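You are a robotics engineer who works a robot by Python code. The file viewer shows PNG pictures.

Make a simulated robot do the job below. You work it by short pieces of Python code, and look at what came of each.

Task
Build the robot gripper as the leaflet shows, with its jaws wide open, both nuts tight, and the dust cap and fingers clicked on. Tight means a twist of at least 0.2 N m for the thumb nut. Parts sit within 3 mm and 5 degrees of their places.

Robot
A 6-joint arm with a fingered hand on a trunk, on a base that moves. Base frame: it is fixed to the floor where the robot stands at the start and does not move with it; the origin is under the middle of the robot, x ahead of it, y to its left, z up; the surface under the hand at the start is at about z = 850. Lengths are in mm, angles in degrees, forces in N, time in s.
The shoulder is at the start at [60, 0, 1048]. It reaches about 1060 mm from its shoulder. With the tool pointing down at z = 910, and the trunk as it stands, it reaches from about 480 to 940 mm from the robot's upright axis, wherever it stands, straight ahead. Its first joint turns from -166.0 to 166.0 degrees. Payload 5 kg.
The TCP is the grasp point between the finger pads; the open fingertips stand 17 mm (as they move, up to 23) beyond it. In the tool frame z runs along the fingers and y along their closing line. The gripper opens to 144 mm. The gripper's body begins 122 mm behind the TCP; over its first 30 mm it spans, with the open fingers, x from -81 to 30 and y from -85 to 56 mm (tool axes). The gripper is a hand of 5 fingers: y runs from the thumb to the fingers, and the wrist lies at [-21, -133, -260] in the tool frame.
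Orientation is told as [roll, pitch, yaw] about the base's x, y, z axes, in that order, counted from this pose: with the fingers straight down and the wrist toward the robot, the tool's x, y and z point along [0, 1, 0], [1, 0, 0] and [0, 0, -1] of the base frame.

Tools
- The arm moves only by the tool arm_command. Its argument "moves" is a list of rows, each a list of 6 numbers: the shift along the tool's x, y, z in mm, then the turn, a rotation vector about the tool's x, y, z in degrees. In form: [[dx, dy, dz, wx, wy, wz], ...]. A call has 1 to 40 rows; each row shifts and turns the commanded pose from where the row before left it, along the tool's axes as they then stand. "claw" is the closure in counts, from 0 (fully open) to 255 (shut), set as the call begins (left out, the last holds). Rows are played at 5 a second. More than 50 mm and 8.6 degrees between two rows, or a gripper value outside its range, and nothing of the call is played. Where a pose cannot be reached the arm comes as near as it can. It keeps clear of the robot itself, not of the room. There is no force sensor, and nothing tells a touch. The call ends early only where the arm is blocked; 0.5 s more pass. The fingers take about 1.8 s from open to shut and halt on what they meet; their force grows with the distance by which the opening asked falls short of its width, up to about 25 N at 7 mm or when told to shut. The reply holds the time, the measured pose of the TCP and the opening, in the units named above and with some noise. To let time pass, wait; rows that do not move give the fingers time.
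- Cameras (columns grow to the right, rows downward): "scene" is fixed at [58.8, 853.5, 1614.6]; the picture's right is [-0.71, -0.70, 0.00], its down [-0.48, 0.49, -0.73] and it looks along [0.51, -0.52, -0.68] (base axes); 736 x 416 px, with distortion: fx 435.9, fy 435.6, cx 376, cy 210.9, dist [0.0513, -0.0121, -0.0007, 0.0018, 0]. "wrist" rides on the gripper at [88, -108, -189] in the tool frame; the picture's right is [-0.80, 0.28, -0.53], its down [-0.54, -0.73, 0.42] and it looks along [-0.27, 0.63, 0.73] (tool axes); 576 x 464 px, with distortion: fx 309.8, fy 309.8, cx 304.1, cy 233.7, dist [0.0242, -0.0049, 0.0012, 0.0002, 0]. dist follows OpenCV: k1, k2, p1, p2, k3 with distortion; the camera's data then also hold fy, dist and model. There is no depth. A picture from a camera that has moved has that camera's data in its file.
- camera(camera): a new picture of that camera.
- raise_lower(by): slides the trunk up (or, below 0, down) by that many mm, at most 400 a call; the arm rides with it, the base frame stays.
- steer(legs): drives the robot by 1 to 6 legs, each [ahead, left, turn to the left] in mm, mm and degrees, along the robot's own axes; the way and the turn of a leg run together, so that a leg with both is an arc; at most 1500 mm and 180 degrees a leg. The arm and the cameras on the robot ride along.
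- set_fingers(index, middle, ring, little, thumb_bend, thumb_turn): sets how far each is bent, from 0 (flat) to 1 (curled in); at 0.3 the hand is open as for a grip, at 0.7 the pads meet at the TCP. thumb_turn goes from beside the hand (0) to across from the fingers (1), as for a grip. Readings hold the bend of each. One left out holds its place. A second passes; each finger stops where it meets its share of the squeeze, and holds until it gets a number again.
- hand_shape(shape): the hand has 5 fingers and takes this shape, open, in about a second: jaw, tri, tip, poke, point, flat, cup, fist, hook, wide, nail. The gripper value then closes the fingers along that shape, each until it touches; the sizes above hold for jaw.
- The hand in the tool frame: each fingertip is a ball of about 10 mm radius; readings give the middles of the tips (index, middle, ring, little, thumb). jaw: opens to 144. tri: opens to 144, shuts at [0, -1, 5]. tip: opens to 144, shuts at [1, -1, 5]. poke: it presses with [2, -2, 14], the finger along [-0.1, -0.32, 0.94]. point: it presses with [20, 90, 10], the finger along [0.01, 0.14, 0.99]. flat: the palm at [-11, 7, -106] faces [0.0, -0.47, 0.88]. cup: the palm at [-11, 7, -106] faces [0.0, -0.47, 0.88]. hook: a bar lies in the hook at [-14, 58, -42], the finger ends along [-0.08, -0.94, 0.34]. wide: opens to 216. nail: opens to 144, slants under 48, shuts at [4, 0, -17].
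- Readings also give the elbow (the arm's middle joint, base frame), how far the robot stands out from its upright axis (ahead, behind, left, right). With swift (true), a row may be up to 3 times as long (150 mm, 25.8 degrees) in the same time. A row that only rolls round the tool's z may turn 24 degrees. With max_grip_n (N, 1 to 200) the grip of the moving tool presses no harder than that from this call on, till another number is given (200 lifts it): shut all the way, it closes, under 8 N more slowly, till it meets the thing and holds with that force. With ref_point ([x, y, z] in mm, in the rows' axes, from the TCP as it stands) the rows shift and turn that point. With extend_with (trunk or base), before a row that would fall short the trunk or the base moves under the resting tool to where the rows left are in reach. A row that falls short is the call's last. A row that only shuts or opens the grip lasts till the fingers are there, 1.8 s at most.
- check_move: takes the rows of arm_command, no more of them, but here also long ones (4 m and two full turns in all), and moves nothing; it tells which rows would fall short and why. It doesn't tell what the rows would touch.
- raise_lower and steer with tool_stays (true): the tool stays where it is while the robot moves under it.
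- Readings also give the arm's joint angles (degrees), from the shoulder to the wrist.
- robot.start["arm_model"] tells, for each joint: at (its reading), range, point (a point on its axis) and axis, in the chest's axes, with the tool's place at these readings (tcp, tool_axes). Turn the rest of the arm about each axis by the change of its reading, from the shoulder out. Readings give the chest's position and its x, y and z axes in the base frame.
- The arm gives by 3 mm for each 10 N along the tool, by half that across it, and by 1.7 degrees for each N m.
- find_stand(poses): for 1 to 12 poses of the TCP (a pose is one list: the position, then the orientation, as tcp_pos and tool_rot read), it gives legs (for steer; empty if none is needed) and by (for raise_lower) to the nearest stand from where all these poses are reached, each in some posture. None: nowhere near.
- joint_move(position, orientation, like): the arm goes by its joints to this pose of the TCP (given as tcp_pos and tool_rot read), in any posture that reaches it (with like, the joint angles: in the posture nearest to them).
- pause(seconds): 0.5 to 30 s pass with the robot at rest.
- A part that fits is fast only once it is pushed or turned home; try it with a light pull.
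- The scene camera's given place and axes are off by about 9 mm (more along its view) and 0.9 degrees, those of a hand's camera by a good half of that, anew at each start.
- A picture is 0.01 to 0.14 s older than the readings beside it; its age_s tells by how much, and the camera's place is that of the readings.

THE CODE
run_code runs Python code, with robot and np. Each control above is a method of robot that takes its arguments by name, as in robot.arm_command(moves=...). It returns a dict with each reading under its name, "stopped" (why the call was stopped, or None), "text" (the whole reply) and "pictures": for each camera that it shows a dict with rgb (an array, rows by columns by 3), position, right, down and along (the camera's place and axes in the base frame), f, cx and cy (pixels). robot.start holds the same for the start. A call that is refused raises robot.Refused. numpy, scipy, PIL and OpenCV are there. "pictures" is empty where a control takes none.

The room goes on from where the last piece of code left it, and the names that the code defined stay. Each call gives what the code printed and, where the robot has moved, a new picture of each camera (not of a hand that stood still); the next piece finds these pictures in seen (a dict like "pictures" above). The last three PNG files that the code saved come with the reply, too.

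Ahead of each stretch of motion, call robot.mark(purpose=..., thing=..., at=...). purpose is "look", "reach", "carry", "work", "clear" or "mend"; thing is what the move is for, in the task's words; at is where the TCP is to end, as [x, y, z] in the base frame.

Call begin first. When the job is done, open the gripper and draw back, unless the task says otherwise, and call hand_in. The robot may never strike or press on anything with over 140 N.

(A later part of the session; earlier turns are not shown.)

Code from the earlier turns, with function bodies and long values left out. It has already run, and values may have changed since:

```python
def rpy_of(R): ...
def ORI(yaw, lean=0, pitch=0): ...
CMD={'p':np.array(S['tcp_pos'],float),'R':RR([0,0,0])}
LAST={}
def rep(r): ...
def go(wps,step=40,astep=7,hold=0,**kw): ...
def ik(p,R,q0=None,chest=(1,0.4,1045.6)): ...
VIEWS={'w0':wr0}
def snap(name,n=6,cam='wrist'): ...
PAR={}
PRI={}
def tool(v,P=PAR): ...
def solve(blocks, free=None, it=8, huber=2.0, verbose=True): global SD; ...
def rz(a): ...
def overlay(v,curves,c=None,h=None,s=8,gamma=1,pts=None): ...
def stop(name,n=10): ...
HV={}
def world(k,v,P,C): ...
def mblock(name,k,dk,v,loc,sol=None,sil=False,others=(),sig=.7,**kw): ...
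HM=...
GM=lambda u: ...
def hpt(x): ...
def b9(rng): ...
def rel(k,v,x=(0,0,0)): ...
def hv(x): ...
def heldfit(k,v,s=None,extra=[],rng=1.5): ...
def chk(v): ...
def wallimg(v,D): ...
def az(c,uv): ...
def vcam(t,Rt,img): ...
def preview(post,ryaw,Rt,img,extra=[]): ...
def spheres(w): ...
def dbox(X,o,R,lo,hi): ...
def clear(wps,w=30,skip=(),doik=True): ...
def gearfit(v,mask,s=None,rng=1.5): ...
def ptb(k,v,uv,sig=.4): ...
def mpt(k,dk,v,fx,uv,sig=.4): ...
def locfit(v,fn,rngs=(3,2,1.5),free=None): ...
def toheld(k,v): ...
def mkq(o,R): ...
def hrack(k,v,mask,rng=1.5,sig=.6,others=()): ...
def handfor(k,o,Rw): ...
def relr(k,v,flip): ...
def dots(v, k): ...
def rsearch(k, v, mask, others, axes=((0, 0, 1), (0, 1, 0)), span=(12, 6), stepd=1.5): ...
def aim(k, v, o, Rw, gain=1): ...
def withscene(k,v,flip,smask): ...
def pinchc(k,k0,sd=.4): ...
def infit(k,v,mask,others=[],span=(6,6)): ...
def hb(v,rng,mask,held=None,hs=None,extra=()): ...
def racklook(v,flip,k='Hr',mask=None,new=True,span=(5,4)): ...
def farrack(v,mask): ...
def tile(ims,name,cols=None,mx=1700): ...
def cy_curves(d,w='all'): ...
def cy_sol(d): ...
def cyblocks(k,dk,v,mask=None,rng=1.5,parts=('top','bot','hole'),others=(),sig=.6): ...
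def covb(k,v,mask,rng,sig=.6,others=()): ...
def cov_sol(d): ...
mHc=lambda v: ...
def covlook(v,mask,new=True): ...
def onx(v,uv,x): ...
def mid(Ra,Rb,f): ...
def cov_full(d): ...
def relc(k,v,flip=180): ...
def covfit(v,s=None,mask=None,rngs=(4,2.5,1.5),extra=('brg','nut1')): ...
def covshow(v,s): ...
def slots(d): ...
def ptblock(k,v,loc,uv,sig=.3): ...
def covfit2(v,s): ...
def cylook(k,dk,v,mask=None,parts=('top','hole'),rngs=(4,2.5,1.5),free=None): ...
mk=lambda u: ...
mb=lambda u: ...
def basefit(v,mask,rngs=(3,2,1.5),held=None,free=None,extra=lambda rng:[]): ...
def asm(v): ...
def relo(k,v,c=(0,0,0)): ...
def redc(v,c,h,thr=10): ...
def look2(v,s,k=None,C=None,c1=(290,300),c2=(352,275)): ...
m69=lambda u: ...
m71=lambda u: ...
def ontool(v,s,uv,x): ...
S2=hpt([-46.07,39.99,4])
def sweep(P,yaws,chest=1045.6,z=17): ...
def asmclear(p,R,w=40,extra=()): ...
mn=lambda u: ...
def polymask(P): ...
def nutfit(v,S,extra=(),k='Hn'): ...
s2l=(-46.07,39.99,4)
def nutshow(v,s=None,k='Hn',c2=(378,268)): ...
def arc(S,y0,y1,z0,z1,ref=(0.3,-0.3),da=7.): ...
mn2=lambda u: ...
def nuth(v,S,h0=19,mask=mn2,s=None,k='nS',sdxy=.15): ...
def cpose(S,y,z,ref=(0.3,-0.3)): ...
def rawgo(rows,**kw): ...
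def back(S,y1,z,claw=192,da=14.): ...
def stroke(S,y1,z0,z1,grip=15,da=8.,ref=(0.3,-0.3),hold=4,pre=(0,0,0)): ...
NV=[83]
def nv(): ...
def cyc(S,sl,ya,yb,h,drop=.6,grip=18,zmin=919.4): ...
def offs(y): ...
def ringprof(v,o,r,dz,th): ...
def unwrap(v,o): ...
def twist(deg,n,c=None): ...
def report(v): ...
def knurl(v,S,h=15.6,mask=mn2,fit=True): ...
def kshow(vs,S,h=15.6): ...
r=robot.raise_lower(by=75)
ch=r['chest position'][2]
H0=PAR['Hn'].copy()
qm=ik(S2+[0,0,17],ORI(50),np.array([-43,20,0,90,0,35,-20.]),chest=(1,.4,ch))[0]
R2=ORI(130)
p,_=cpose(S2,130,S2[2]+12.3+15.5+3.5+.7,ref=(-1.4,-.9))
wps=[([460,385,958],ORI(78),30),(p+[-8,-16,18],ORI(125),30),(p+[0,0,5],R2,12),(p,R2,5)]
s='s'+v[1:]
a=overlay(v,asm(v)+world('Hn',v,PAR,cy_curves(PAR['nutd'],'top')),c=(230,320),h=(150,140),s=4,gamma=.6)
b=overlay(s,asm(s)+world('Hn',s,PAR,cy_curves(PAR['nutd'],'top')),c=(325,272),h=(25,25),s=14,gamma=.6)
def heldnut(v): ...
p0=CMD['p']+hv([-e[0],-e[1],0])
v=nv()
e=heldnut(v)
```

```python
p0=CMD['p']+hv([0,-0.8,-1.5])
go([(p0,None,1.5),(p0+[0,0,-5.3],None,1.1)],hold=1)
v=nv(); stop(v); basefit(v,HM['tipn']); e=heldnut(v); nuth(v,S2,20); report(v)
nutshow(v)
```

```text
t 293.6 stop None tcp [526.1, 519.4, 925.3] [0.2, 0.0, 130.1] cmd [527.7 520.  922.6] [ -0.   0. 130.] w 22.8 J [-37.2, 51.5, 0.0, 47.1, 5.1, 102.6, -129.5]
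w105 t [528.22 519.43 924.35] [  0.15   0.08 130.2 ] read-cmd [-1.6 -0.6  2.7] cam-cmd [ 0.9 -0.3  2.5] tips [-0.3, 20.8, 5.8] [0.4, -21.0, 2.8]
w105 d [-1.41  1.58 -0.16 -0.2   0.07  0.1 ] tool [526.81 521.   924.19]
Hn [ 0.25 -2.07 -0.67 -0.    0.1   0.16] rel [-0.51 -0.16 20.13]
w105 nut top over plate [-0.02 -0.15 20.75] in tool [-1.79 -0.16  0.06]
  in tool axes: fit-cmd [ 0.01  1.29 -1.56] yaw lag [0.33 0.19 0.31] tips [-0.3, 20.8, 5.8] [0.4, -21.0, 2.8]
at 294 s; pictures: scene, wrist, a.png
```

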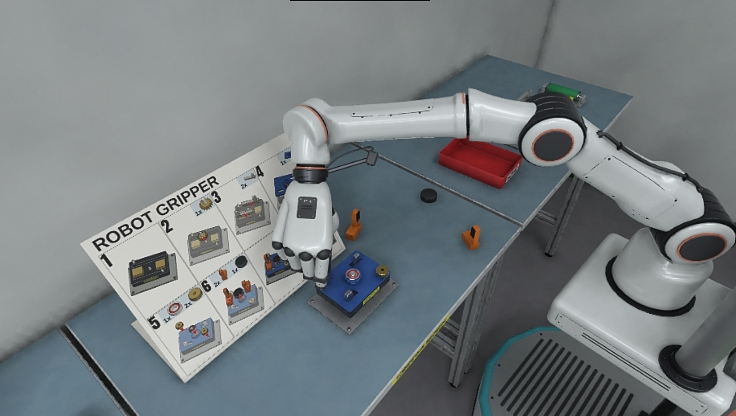

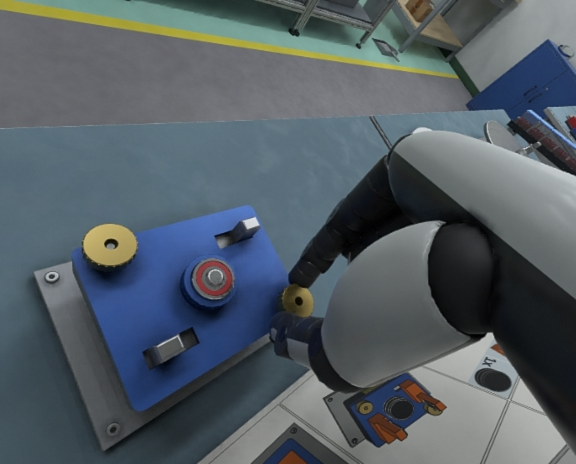

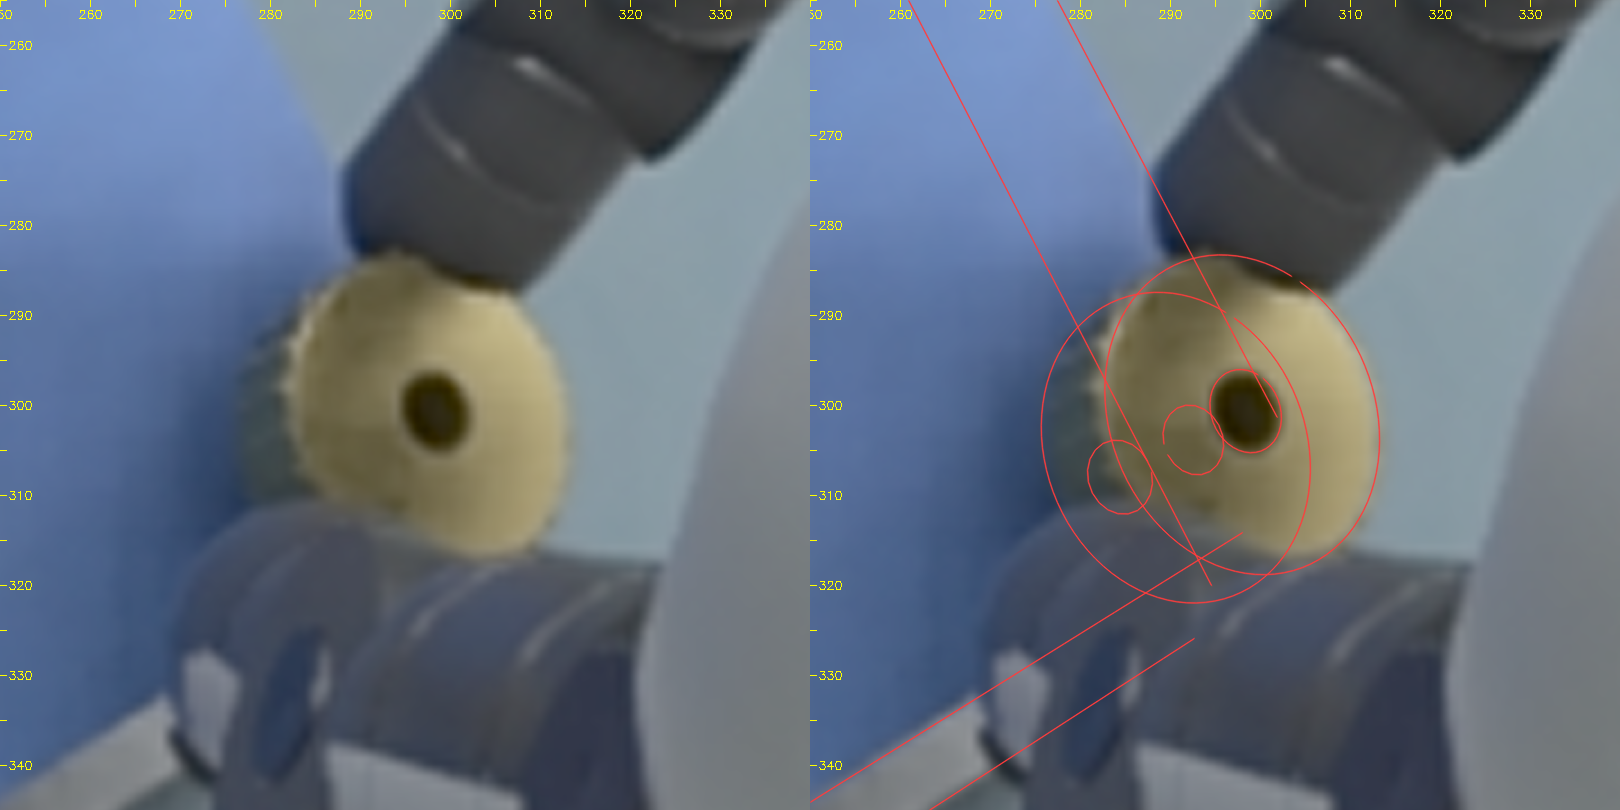

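```python
for vv in ('w79','w86','w89','w91','w97','w100','w105'): r_=VIEWS[vv]['read']; print(vv,r_['robot x, y, heading'],r_['chest position'],r_['chest axes'][0])
def offs(y): return np.array([np.interp(y,[-54,50,130],[0.6,1.2,-.6]),np.interp(y,[-54,50,130],[-1.,0,1.2]),np.interp(y,[-54,50,130],[1.,0,-.2])])
W=arc(S2,130,-54,CMD['p'][2]-.2,CMD['p'][2]-.6,ref=(-1.2,-0.3),da=8.); print(CMD['p'],W[0][0])
go(W,40,8.5,max_grip_n=15)
v=nv(); stop(v); basefit(v,HM['tipn']); nuth(v,S2,19.5); report(v)
nutshow(v,k='nS')
```

```text
w79 [-0.5, 0.1, -0.0] [0.8, 2.6, 947.5] [1.0, -0.0001, -0.0008]
w86 [-0.5, 0.1, -0.0] [1.1, 2.1, 947.7] [1.0, 0.0, -0.0009]
w89 [-0.3, 0.0, -0.0] [5.2, 2.4, 948.6] [1.0, -0.0007, -0.0041]
w91 [-0.5, 0.1, -0.0] [0.6, 1.4, 947.1] [1.0, 0.0, -0.0004]
w97 [-0.5, 0.1, -0.0] [0.4, 1.5, 947.8] [1.0, 0.0, -0.0004]
w100 [-0.5, 0.1, -0.0] [-0.6, -0.1, 947.7] [1.0, 0.0, -0.0002]
w105 [-0.5, 0.1, -0.0] [1.0, 2.1, 1020.5] [1.0, 0.0001, -0.0011]
[527.65398099 520.01571671 922.63560654] [527.67430275 520.56852975 922.59821524]
t 298.7 stop None tcp [527.5, 522.4, 924.6] [0.3, -0.1, -54.1] cmd [529.  523.5 921. ] [  0.   0. -54.] w 20.7 J [-59.0, 53.1, 0.0, 44.4, -75.0, 120.0, 72.4]
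w106 t [529.4  522.26 923.15] [  0.24  -0.15 -54.08] read-cmd [-1.5 -1.1  3.6] cam-cmd [ 0.3 -1.7  2.8] tips [0.5, 19.8, 6.0] [1.5, -21.3, 3.8]
w106 d [-0.89 -0.89  0.29 -0.05 -0.02 -0.03] tool [528.51 521.37 923.44]
w106 nut top over plate [-0.01 -0.12 19.57] in tool [ 0.22 -0.65  0.48]
  in tool axes: fit-cmd [-1.61  1.45 -2.4 ] yaw lag [ 0.23 -0.2  -0.11] tips [0.5, 19.8, 6.0] [1.5, -21.3, 3.8]
at 299 s; pictures: scene, wrist, a.png
```

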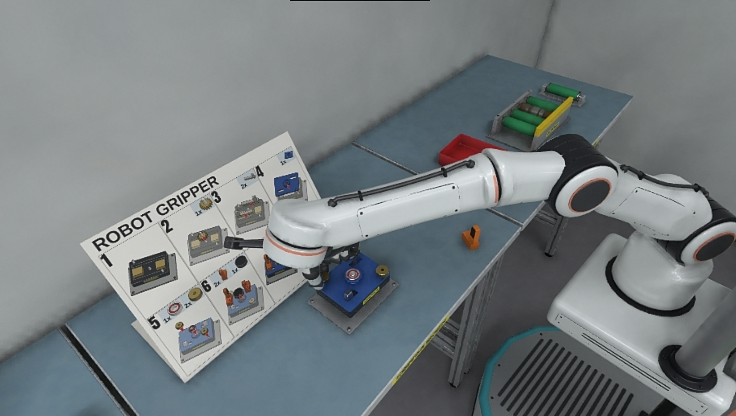

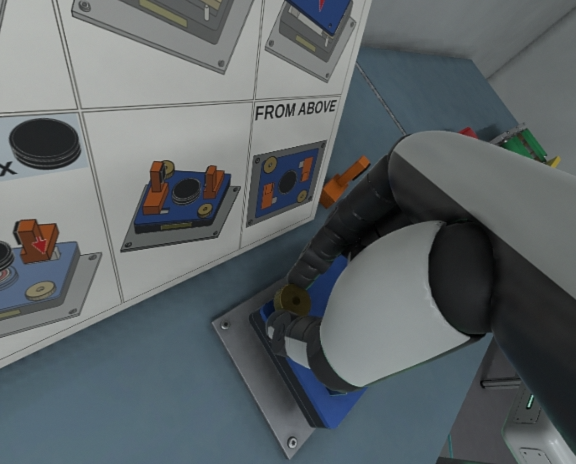

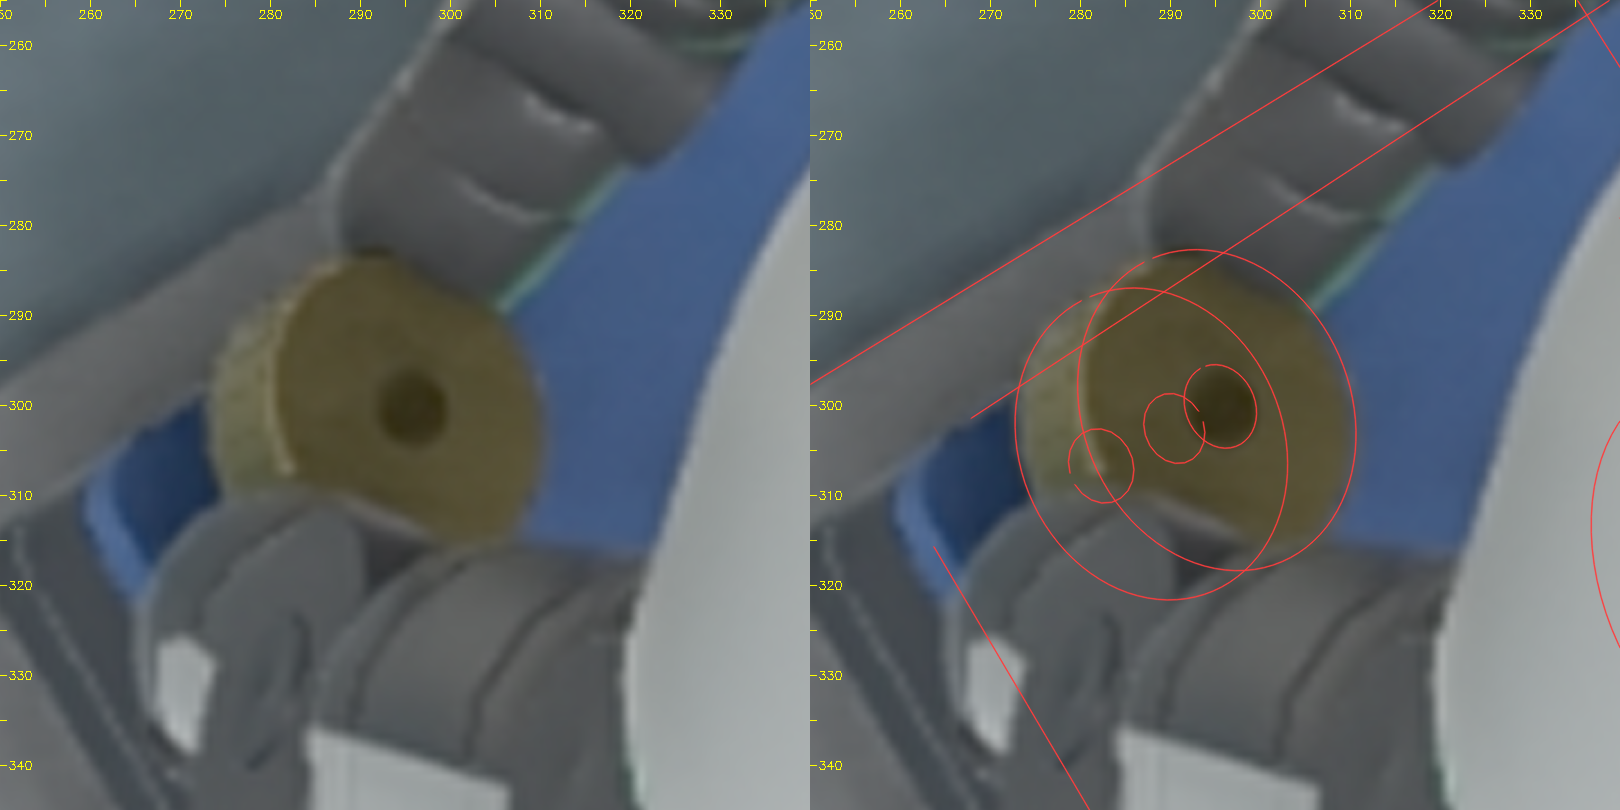

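```python
def offs(y): return np.array([np.interp(y,[-54,50,130],[0.,1.,-.6]),np.interp(y,[-54,50,130],[-1.5,0,1.2]),np.interp(y,[-54,50,130],[1.4,0,-.2])])
TURN=[184.]
def cyc2(S,ya,yb,h,grip=16,zmin=919.2):
    drop=(ya-yb)/360; z=max(S[2]+h-.3,zmin)
    r=back(S,ya,z+.3,claw=194)
    if r['stopped']: return None
    v=nv(); stop(v,6); basefit(v,HM['tipn']); t,Rt=tool(v)
    d=(t-CMD['p'])-offs(ya); CMD['p']=CMD['p']+.7*d
    dy=rpy_of(Rt)[2]-rpy_of(CMD['R'])[2]-.15; CMD['R']=rz(.7*dy)@CMD['R']
    pre=CMD['R'].T@(cpose(S,ya,z,ref=(0,-.3))[0]-CMD['p']); print('  drift',d.round(1),round(dy,2),'pre',pre.round(1))
    if np.linalg.norm(pre)>4: return None
    r=stroke(S,yb,z,max(z-drop-.2,zmin-.3),ref=(0,-.3),pre=pre,grip=grip); TURN[0]+=ya-yb
    v=nv(); stop(v); basefit(v,HM['tipn']); nuth(v,S,h-drop); report(v)
    tp=LAST['r']['fingertips']
    if r['stopped'] or abs(tp[4][0])>3 or LAST['r']['gripper_width']<17: return None
    return PAR['nS'][2]-S[2]
h=19.55
for i in range(3):
    hh=cyc2(S2,132,-55,h); h-=187/360
    if hh is None: break
print(TURN,h)
nutshow('w%d'%(NV[0]-1),k='nS')
```

```text
t 303.6 stop None tcp [527.8, 519.3, 926.0] [0.2, -0.2, 131.9] cmd [529.1 521.3 923.1] [ -0.   0. 132.] w 35.1 J [-37.1, 53.1, 0.0, 44.4, 3.9, 105.4, -131.8]
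w107 t [529.74 520.1  924.53] [  0.12  -0.24 132.06] read-cmd [-1.3 -2.   2.9] cam-cmd [ 0.9 -0.6  1.3] tips [0.1, 28.4, 5.9] [0.2, -29.2, 3.7]
w107 d [-1.34  1.14 -0.67 -0.17  0.06  0.17] tool [528.4  521.23 923.86]
  drift [-0.  -1.2  0.9] 0.08 pre [-0.3  0.6  0.9]
t 309.6 stop None tcp [529.3, 523.3, 924.1] [-0.1, -0.1, -54.9] cmd [528.6 523.3 920.5] [  0.   0. -55.] w 17.9 J [-58.9, 54.1, 0.0, 42.8, -75.7, 121.6, 71.6]
w108 t [530.3  522.7  922.77] [  0.02  -0.13 -54.82] read-cmd [0.7 0.  3.6] cam-cmd [ 2.  -0.9  3.2] tips [0.9, 19.4, 5.8] [-1.1, -21.6, 3.7]
w108 d [-1.15 -1.05 -0.66 -0.05 -0.03 -0.04] tool [529.16 521.65 922.11]
w108 nut top over plate [-0.   -0.09 19.15] in tool [-0.46 -0.77 -0.43]
  in tool axes: fit-cmd [-0.49  1.66 -1.59] yaw lag [ 0.02 -0.19  0.14] tips [0.9, 19.4, 5.8] [-1.1, -21.6, 3.7]
t 314.8 stop None tcp [529.2, 521.5, 925.1] [0.2, -0.1, 132.4] cmd [529.1 521.3 922.6] [ -0.   0. 132.] w 35.0 J [-37.2, 53.9, 0.0, 43.0, 3.3, 106.2, -131.9]
w109 t [530.8  521.3  924.44] [  0.08  -0.12 132.26] read-cmd [0.1 0.2 2.5] cam-cmd [2.7 0.8 3. ] tips [0.2, 27.8, 6.1] [-0.8, -29.5, 4.3]
w109 d [-0.28  1.44  0.01 -0.2   0.07  0.15] tool [530.52 522.74 924.45]
  drift [2.1 0.3 2. ] 0.25 pre [1.5 0.8 1.7]
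t 320.9 stop None tcp [526.0, 523.1, 922.6] [0.0, 0.0, -54.9] cmd [528.6 523.3 920. ] [  0.   0. -55.] w 20.6 J [-59.0, 53.9, 0.0, 43.2, -75.5, 121.4, 71.9]
w110 t [528.43 522.51 921.79] [ -0.08   0.02 -54.93] read-cmd [-2.6 -0.2  2.6] cam-cmd [-0.3 -1.2  2.8] tips [0.7, 19.5, 5.8] [2.7, -19.7, 3.1]
w110 d [-0.7  -1.25 -0.42 -0.06 -0.03 -0.02] tool [527.73 521.27 921.37]
w110 nut top over plate [-0.   -0.01 18.64] in tool [ 1.   -0.23 -0.65]
  in tool axes: fit-cmd [-1.88  1.15 -1.37] yaw lag [-0.09 -0.04  0.05] tips [0.7, 19.5, 5.8] [2.7, -19.7, 3.1]
t 325.8 stop None tcp [527.7, 520.1, 924.7] [0.0, 0.1, 132.1] cmd [529.1 521.3 922.1] [ -0.   0. 132.] w 33.6 J [-37.3, 52.9, 0.0, 44.8, 3.9, 104.9, -131.7]
w111 t [529.36 520.41 923.94] [ -0.1   -0.1  132.13] read-cmd [-1.4 -1.2  2.6] cam-cmd [-0.1 -0.5  2.9] tips [0.5, 28.5, 6.0] [-0.1, -29.1, 5.4]
w111 d [-1.83  1.73 -0.65 -0.23  0.06  0.17] tool [527.53 522.14 923.29]
  drift [-0.9 -0.3  1.4] 0.15 pre [-0.3 -0.3  1.3]
t 331.9 stop None tcp [527.3, 522.0, 921.5] [0.1, 0.0, -55.2] cmd [528.6 523.3 919.5] [  0.   0. -55.] w 20.8 J [-58.9, 54.1, 0.0, 43.0, -75.5, 121.6, 72.1]
w112 t [529.16 522.42 921.05] [  0.09  -0.   -55.3 ] read-cmd [-1.3 -1.3  2. ] cam-cmd [ 0.6 -0.4  2.7] tips [1.3, 20.0, 4.9] [0.6, -20.2, 4.1]
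w112 d [-0.84 -1.01 -0.54 -0.05 -0.03 -0.03] tool [528.32 521.41 920.51]
w112 nut top over plate [-0.01 -0.09 18.34] in tool [ 0.37 -0.5  -1.22]
  in tool axes: fit-cmd [-1.3   1.38 -1.04] yaw lag [ 0.08 -0.06 -0.33] tips [1.3, 20.0, 4.9] [0.6, -20.2, 4.1]
[745.0] 17.991666666666664
at 332 s; pictures: scene, wrist, a.png
```

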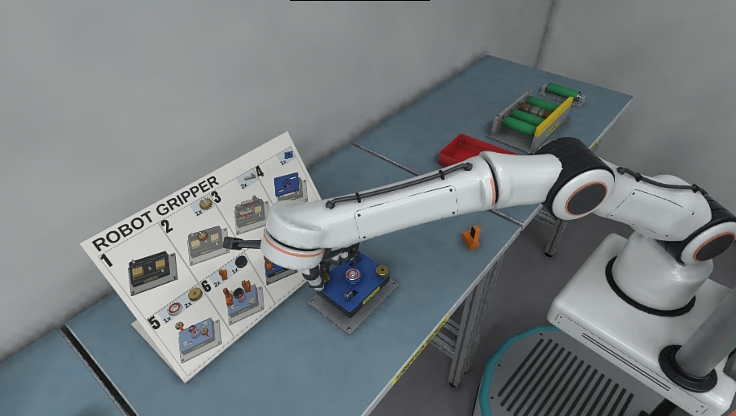

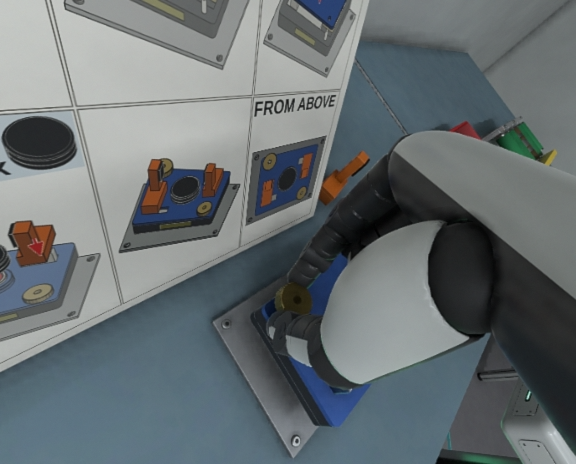

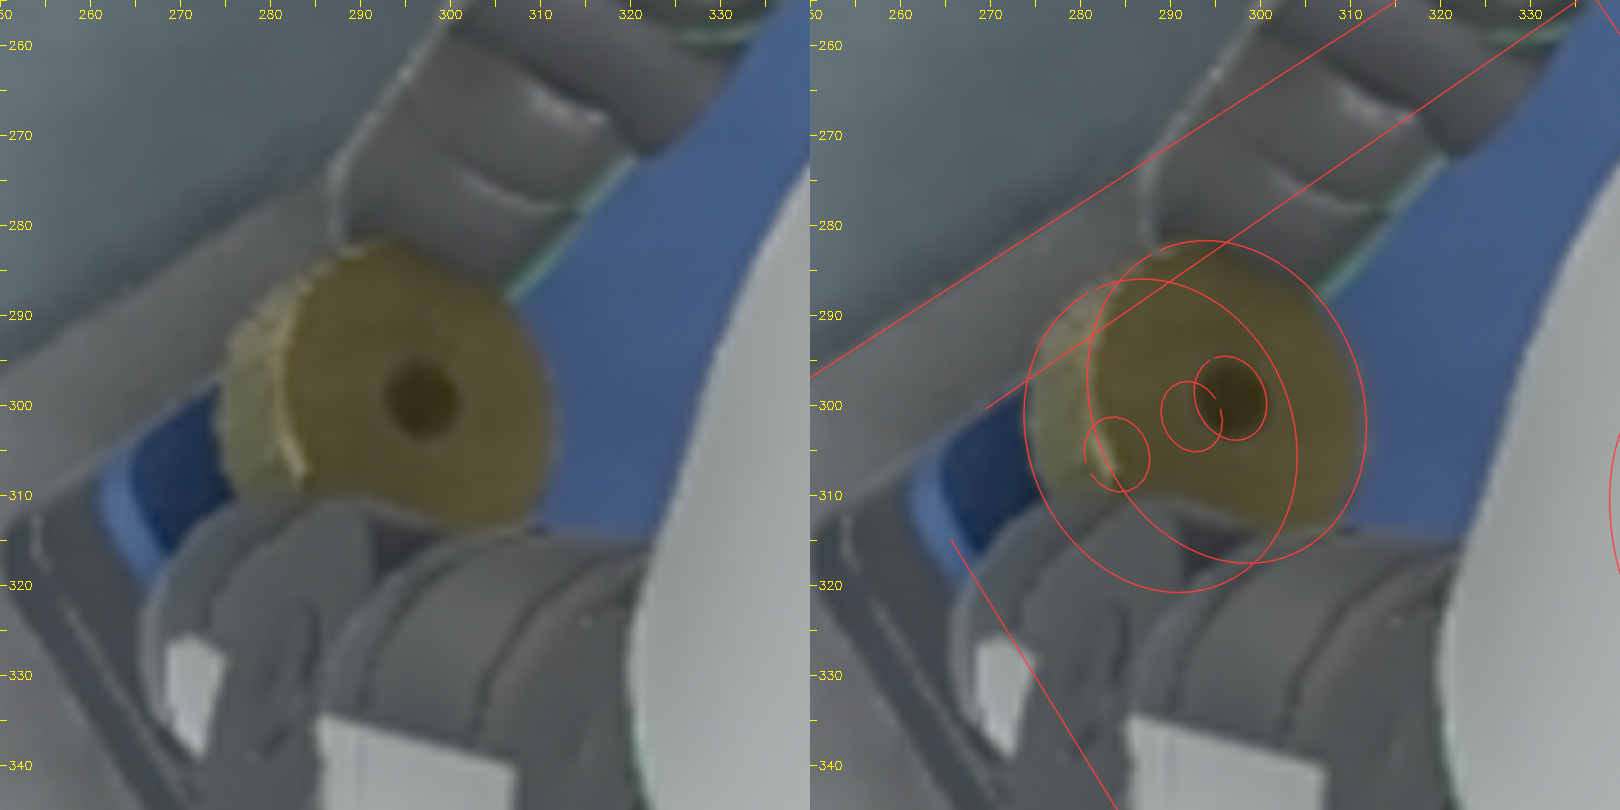

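```python
h=18.2
for i in range(3):
    hh=cyc2(S2,132,-55,h); h-=187/360
    if hh is None: break
print(TURN,h)
for vv in [k for k in VIEWS if k[0]=='w' and int(k[1:])>=107 and int(k[1:])%2==1]: nuth(vv,S2,18,mask=lambda u:u[1]<314)
nutshow('w%d'%(NV[0]-1),k='nS')
```

```text
t 336.9 stop None tcp [527.5, 521.3, 924.7] [0.1, 0.1, 131.7] cmd [529.1 521.3 921.8] [ -0.  -0. 132.] w 33.9 J [-37.3, 52.9, 0.0, 44.8, 4.0, 104.6, -131.1]
w113 t [529.41 521.02 923.42] [  0.06   0.06 131.57] read-cmd [-1.6  0.   2.9] cam-cmd [0.2 0.1 2. ] tips [0.3, 28.3, 6.3] [0.4, -28.0, 4.9]
w113 d [-1.01  1.2  -0.29 -0.19  0.06  0.2 ] tool [528.39 522.22 923.13]
  drift [-0.1 -0.2  1.6] -0.38 pre [0.2 0.1 1.4]
t 342.9 stop None tcp [528.3, 523.5, 922.4] [0.1, -0.1, -55.0] cmd [528.6 523.3 919.2] [  0.   0. -55.] w 20.6 J [-59.0, 54.5, 0.0, 42.5, -75.8, 121.7, 71.7]
w114 t [529.67 523.4  920.56] [ -0.01  -0.16 -55.05] read-cmd [-0.3  0.2  3.2] cam-cmd [1.1 1.  0.9] tips [0.7, 21.7, 4.8] [-0.7, -20.5, 3.5]
w114 d [-0.78 -0.68 -0.37 -0.05 -0.04 -0.04] tool [528.9  522.73 920.19]
w114 nut top over plate [ 0.01 -0.04 17.65] in tool [-0.82  0.3  -0.84]
  in tool axes: fit-cmd [-0.08  0.63 -1.03] yaw lag [-0.   -0.22 -0.09] tips [0.7, 21.7, 4.8] [-0.7, -20.5, 3.5]
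t 347.9 stop None tcp [528.7, 520.2, 922.2] [0.2, 0.1, 132.3] cmd [529.1 521.3 921.3] [ -0.   0. 132.] w 36.5 J [-37.2, 53.5, 0.0, 44.0, 3.7, 105.4, -131.8]
w115 t [530.13 520.83 922.03] [  0.06  -0.07 132.29] read-cmd [-0.4 -1.1  0.9] cam-cmd [1.2 0.7 1.4] tips [1.3, 27.6, 6.2] [0.0, -29.3, 3.6]
w115 d [-1.41  1.64 -0.84 -0.2   0.07  0.13] tool [528.72 522.48 921.19]
  drift [0.3 0.  0.1] 0.27 pre [0.4 0.1 0.4]
t 354.8 stop None tcp [528.0, 523.4, 923.1] [0.4, -0.2, -55.0] cmd [528.6 523.3 918.6] [  0.   0. -55.] w 21.7 J [-59.0, 54.1, 0.0, 43.1, -75.6, 121.2, 72.4]
w116 t [529.46 522.78 921.44] [  0.26  -0.25 -55.02] read-cmd [-0.6  0.1  4.5] cam-cmd [ 0.8 -0.7  3.9] tips [1.8, 20.0, 5.2] [0.3, -20.1, 4.4]
w116 d [-0.39 -0.57 -0.79 -0.05 -0.04 -0.03] tool [529.07 522.21 920.65]
w116 nut top over plate [ 0.   -0.15 17.1 ] in tool [-0.76 -0.29  0.16]
  in tool axes: fit-cmd [-0.22  1.16 -2.  ] yaw lag [ 0.26 -0.32 -0.05] tips [1.8, 20.0, 5.2] [0.3, -20.1, 4.4]
t 359.7 stop None tcp [527.2, 521.9, 923.4] [0.3, 0.0, 132.1] cmd [529.1 521.3 920.7] [ -0.   0. 132.] w 33.6 J [-37.3, 53.3, 0.0, 44.4, 3.9, 104.9, -131.5]
w117 t [529.41 521.93 922.09] [  0.1   -0.1  132.08] read-cmd [-1.9  0.6  2.7] cam-cmd [0.5 2.3 1.4] tips [0.1, 27.9, 5.7] [-0.8, -28.3, 5.0]
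w117 d [-0.87  0.96 -1.04 -0.18  0.06  0.11] tool [528.53 522.9  921.05]
  drift [0.1 0.4 0.5] 0.03 pre [ 0.6 -0.2  0.7]
t 366.4 stop None tcp [527.7, 524.1, 921.9] [0.1, -0.3, -55.1] cmd [528.6 523.3 918.1] [  0.   0. -55.] w 20.2 J [-59.0, 54.3, 0.0, 42.7, -75.9, 121.7, 71.9]
w118 t [529.25 522.84 920.43] [ -0.04  -0.32 -55.14] read-cmd [-0.9  0.8  3.8] cam-cmd [ 0.4 -1.2  3.1] tips [0.9, 20.5, 6.0] [-0.6, -20.6, 3.0]
w118 d [-0.57 -0.89 -0.32 -0.05 -0.03 -0.02] tool [528.68 521.95 920.11]
w118 nut top over plate [-0.01 -0.04 16.61] in tool [-0.19 -0.24  0.12]
  in tool axes: fit-cmd [-0.7   1.15 -1.98] yaw lag [-0.04 -0.39 -0.16] tips [0.9, 20.5, 6.0] [-0.6, -20.6, 3.0]
[1306.0] 16.641666666666662
w107 nut top over plate [-0.02  0.02 20.09] in tool [-0.59  0.57  0.39]
w109 nut top over plate [-0.02  0.   19.52] in tool [1.99 0.9  1.56]
w111 nut top over plate [-0.01 -0.01 19.09] in tool [-0.59 -0.67  0.82]
w113 nut top over plate [-0.01  0.01 18.55] in tool [ 0.07 -0.16  1.2 ]
w115 nut top over plate [-0.02 -0.   18.04] in tool [ 0.5  -0.12 -0.23]
w117 nut top over plate [-0.02 -0.03 17.49] in tool [ 0.67 -0.54  0.19]
at 366 s; pictures: scene, wrist, a.png
```

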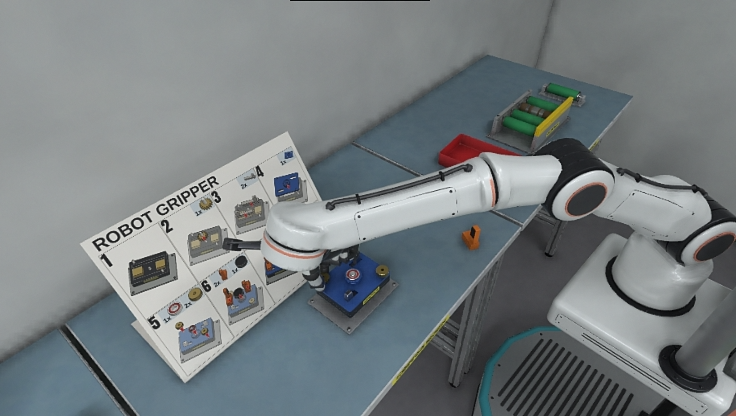

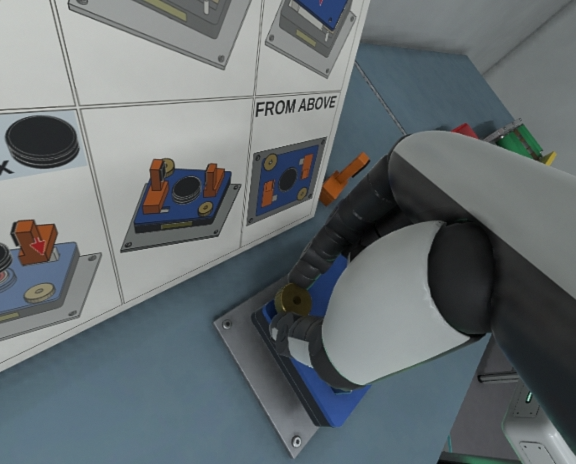

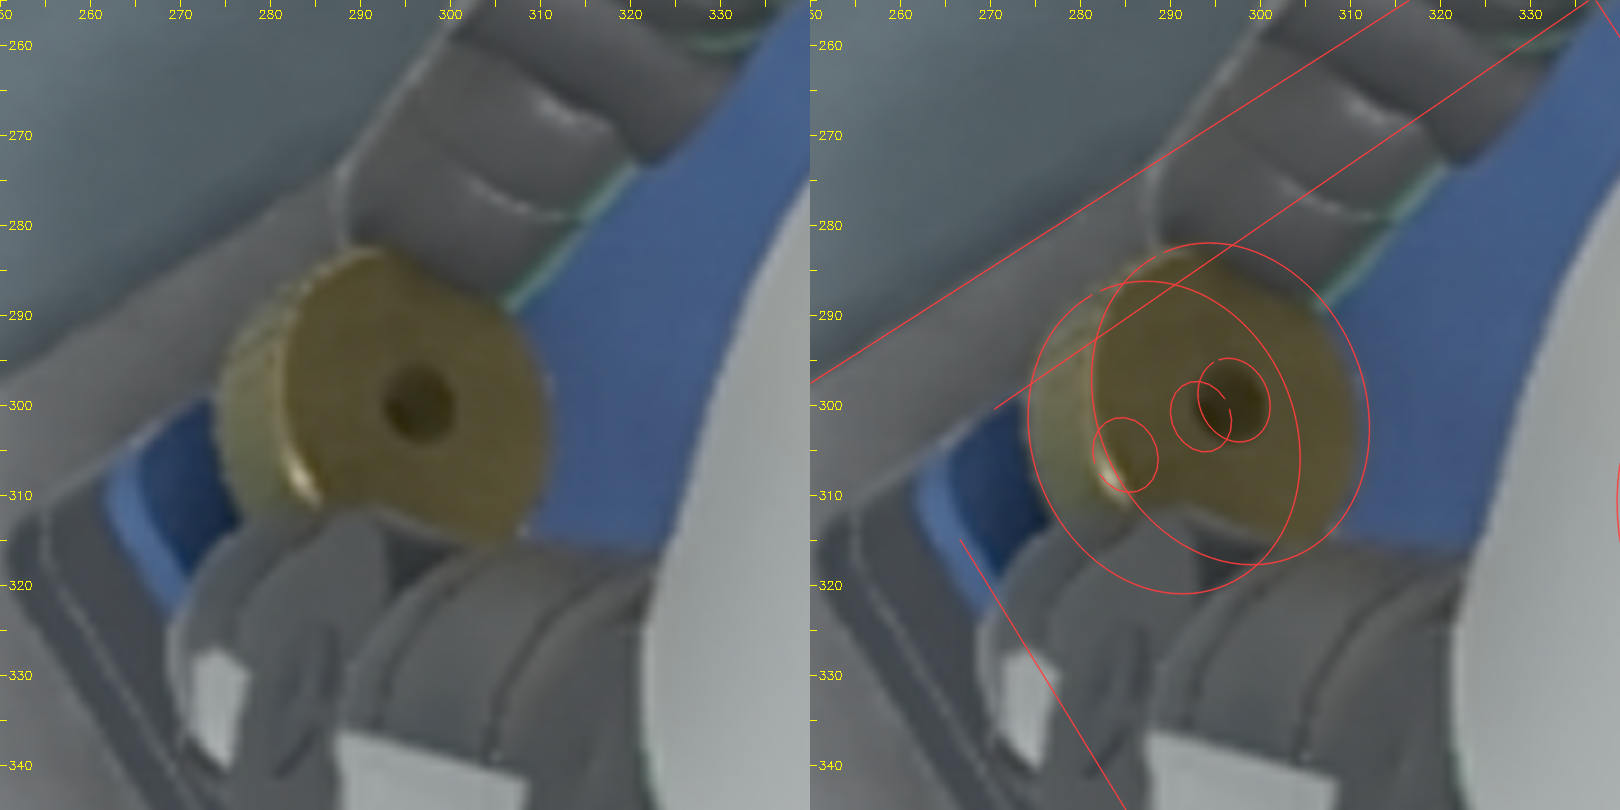

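```python
hh=cyc2(S2,132,-55,16.6); print(hh)
def regrip(S,ya,z,grip):
    r=back(S,ya,z+.3,claw=194)
    v=nv(); stop(v,6); basefit(v,HM['tipn']); nuth(v,S,16,mask=lambda u:u[1]<314); t,Rt=tool(v)
    d=(t-CMD['p'])-offs(ya); CMD['p']=CMD['p']+.7*d
    dy=rpy_of(Rt)[2]-rpy_of(CMD['R'])[2]-.15; CMD['R']=rz(.7*dy)@CMD['R']
    pre=CMD['R'].T@(cpose(S,ya,z,ref=(0,-.3))[0]-CMD['p']); print('  drift',d.round(1),round(dy,2),'pre',pre.round(1)); return pre
if hh is not None:
    pre=regrip(S2,132,919.2,20)
    y=132; first=True
    while y>-50:
        y2=max(y-40,-55)
        if first: stroke(S2,y2,919.2,919.1,ref=(0,-.3),pre=pre,grip=20); first=False
        else: go(arc(S2,y,y2,919.1,919.1,ref=(0,-.3),da=8.),40,8.5)
        TURN[0]+=y-y2; y=y2; tp=LAST['r']['fingertips']; print(y,tp[0],tp[4])
        if tp[4][0]-tp[0][0]<-3.5 or LAST['r']['gripper_width']<17: break
    v=nv(); stop(v,20); basefit(v,HM['tipn']); nuth(v,S2,15.8); report(v); print(TURN)
    nutshow(v,k='nS')
```

```text
t 371.3 stop None tcp [527.8, 521.2, 924.2] [0.2, 0.0, 132.3] cmd [529.1 521.3 920.2] [ -0.   0. 132.] w 35.0 J [-37.3, 53.5, 0.0, 43.9, 3.6, 105.5, -131.9]
w119 t [530.08 520.8  922.3 ] [  0.13  -0.01 132.29] read-cmd [-1.3 -0.1  4. ] cam-cmd [ 1.9 -0.4  2.3] tips [0.3, 28.4, 6.1] [-0.1, -29.0, 4.5]
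w119 d [-1.35  1.64 -0.67 -0.15  0.07  0.19] tool [528.73 522.44 921.62]
  drift [ 0.3 -0.   1.6] 0.33 pre [0.4 0.1 1.5]
t 377.3 stop None tcp [527.7, 523.0, 921.1] [0.0, 0.2, -55.0] cmd [528.6 523.3 917.6] [  0.   0. -55.] w 20.1 J [-58.8, 54.0, 0.0, 43.4, -75.0, 120.9, 72.2]
w120 t [529.43 522.18 919.67] [ -0.02   0.21 -54.92] read-cmd [-0.9 -0.3  3.5] cam-cmd [ 1.  -2.1  2.8] tips [0.6, 18.5, 6.4] [-0.3, -21.1, 4.0]
w120 d [-0.59 -1.01 -0.35 -0.06 -0.04 -0.03] tool [528.84 521.17 919.32]
w120 nut top over plate [-0.   -0.1  16.27] in tool [ 0.08 -0.99 -0.32]
  in tool axes: fit-cmd [-1.02  1.86 -1.76] yaw lag [-0.03  0.13  0.04] tips [0.6, 18.5, 6.4] [-0.3, -21.1, 4.0]
16.267095247107704
t 382.3 stop None tcp [526.6, 521.2, 921.2] [0.1, 0.1, 132.0] cmd [529.1 521.3 919.7] [ -0.   0. 132.] w 37.1 J [-37.3, 53.0, 0.0, 44.9, 4.1, 104.5, -131.5]
w121 t [529.3  521.29 920.96] [ -0.08   0.08 132.07] read-cmd [-2.5 -0.1  1.5] cam-cmd [0.8 1.1 2.3] tips [0.0, 27.8, 4.5] [-0.6, -27.5, 3.7]
w121 d [-1.15  1.42  0.16 -0.18  0.07  0.15] tool [528.16 522.71 921.12]
w121 nut top over plate [-0.02 -0.12 16.69] in tool [ 0.33 -0.6   1.05]
  drift [-0.3  0.3  1.6] 0.06 pre [ 0.3 -0.3  1.4]
t 384.8 stop None tcp [526.0, 521.1, 919.4] [0.6, -0.1, 91.7] cmd [528.3 521.7 919.2] [-0. -0. 92.] w 17.0 J [-38.1, 33.7, 0.0, 77.4, 22.1, 60.9, -89.5]
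92 [0.4, 16.5, 5.3] [-0.2, -16.0, 4.1]
t 386.2 stop None tcp [522.5, 525.3, 920.8] [0.5, 0.1, 51.7] cmd [527.7 522.2 919.1] [-0.  0. 52.] w 16.1 J [-45.3, 24.3, 0.0, 91.8, 1.3, 31.9, -21.3]
52 [2.8, 14.7, 3.6] [0.2, -15.9, 2.9]
w122 t [525.49 523.69 920.02] [ 0.42  0.11 51.81] read-cmd [-5.2  3.1  1.7] cam-cmd [-3.7  2.2  1. ] tips [2.8, 14.7, 3.6] [0.2, -15.9, 2.9]
w122 d [-1.03  1.68 -2.03 -0.09 -0.05  0.05] tool [524.47 525.36 917.99]
w122 nut top over plate [-0.29  0.02 15.74] in tool [-4.98  0.05 -1.16]
  in tool axes: fit-cmd [4.43 0.49 1.14] yaw lag [ 0.32  0.16 -0.14] tips [2.8, 14.7, 3.6] [0.2, -15.9, 2.9]
[1573.0]
at 386 s; pictures: scene, wrist, a.png
```

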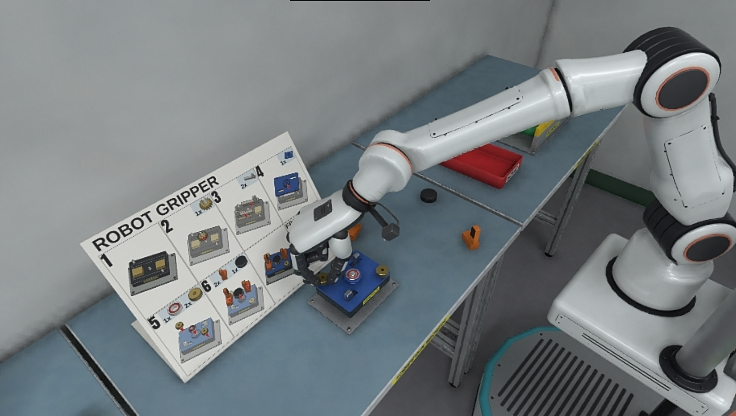

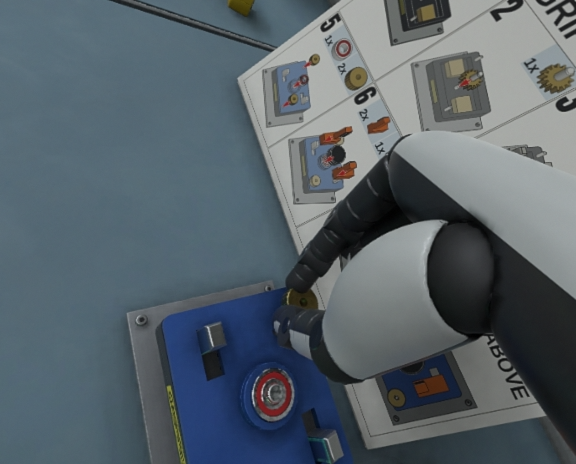

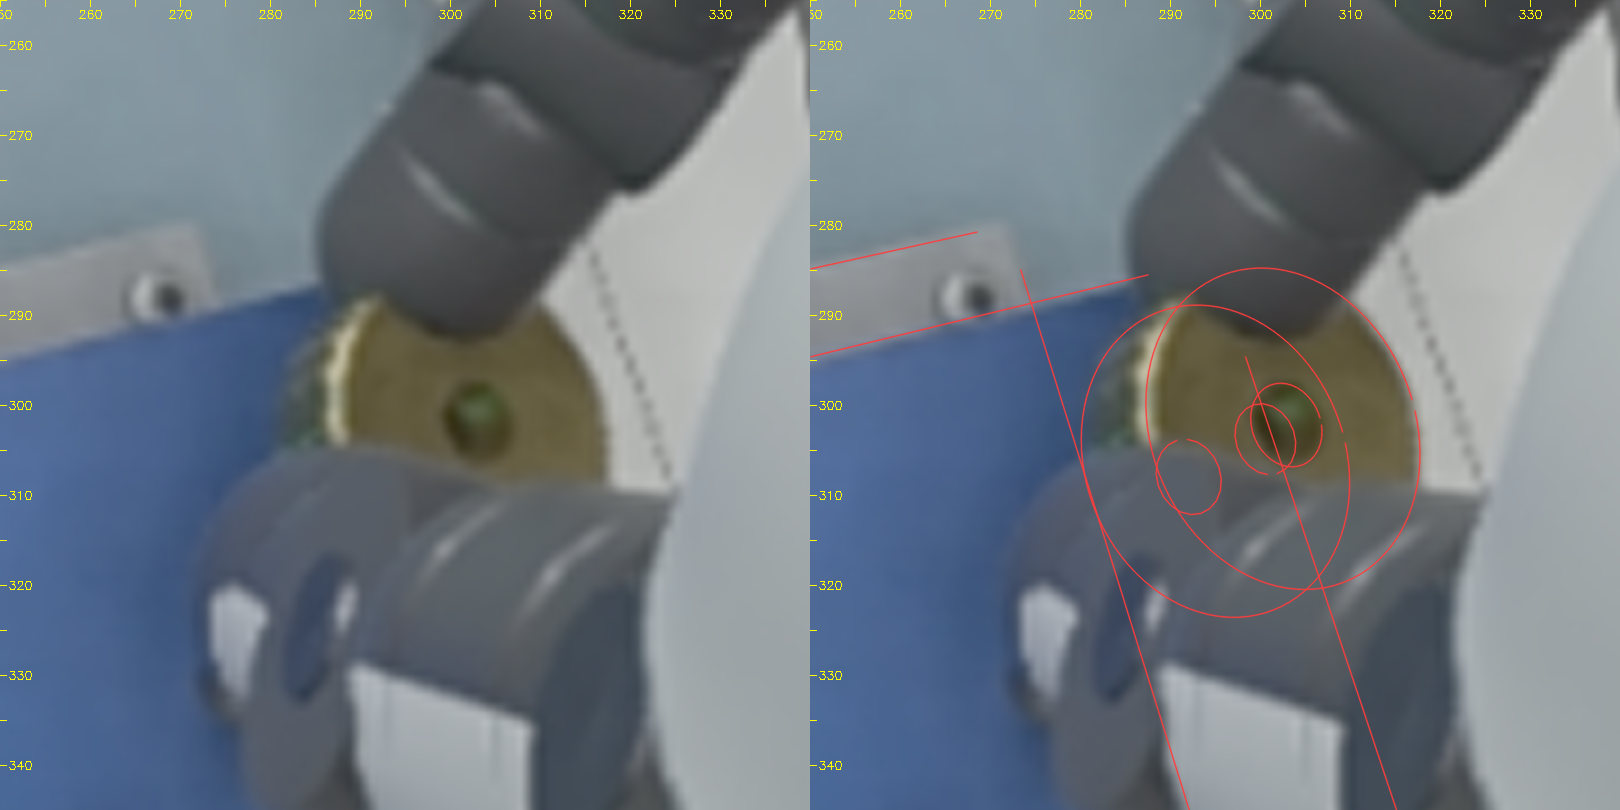

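```python
go([],hold=3,claw=196)
v=nv(); stop(v,20); basefit(v,HM['tipn']); nuth(v,S2,15.8,mask=lambda u:u[1]<314); report(v)
s='s'+v[1:]; snap(s,10,'scene'); HV[s]=v
nutshow(v,s,k='nS',c2=(325,275))
for vv in ('w119','w121'): nuth(vv,S2,16.5,mask=lambda u:u[1]<314)
```

```text
t 388.0 stop None tcp [526.3, 522.5, 921.7] [0.0, 0.2, 51.9] cmd [527.7 522.2 919.1] [-0.  0. 52.] w 31.6 J [-45.3, 24.5, 0.0, 91.4, 0.3, 32.1, -21.1]
w123 t [528.44 521.83 920.48] [-0.04  0.23 51.83] read-cmd [-1.4  0.3  2.6] cam-cmd [ 1.3 -0.6  1.5] tips [-1.3, 27.3, 5.9] [0.5, -28.5, 5.4]
w123 d [ 0.02  1.31 -1.71 -0.11 -0.1   0.1 ] tool [528.46 523.14 918.77]
w123 nut top over plate [-0.36 -0.03 15.86] in tool [-0.4  -0.64 -0.46]
  in tool axes: fit-cmd [-0.08  1.2   0.33] yaw lag [-0.19  0.25 -0.07] tips [-1.3, 27.3, 5.9] [0.5, -28.5, 5.4]
w119 nut top over plate [-0.02  0.03 17.01] in tool [ 0.45 -0.1   1.24]
w121 nut top over plate [-0.02 -0.12 16.69] in tool [ 0.33 -0.6   1.05]
at 388 s; pictures: scene, wrist, a.png
```

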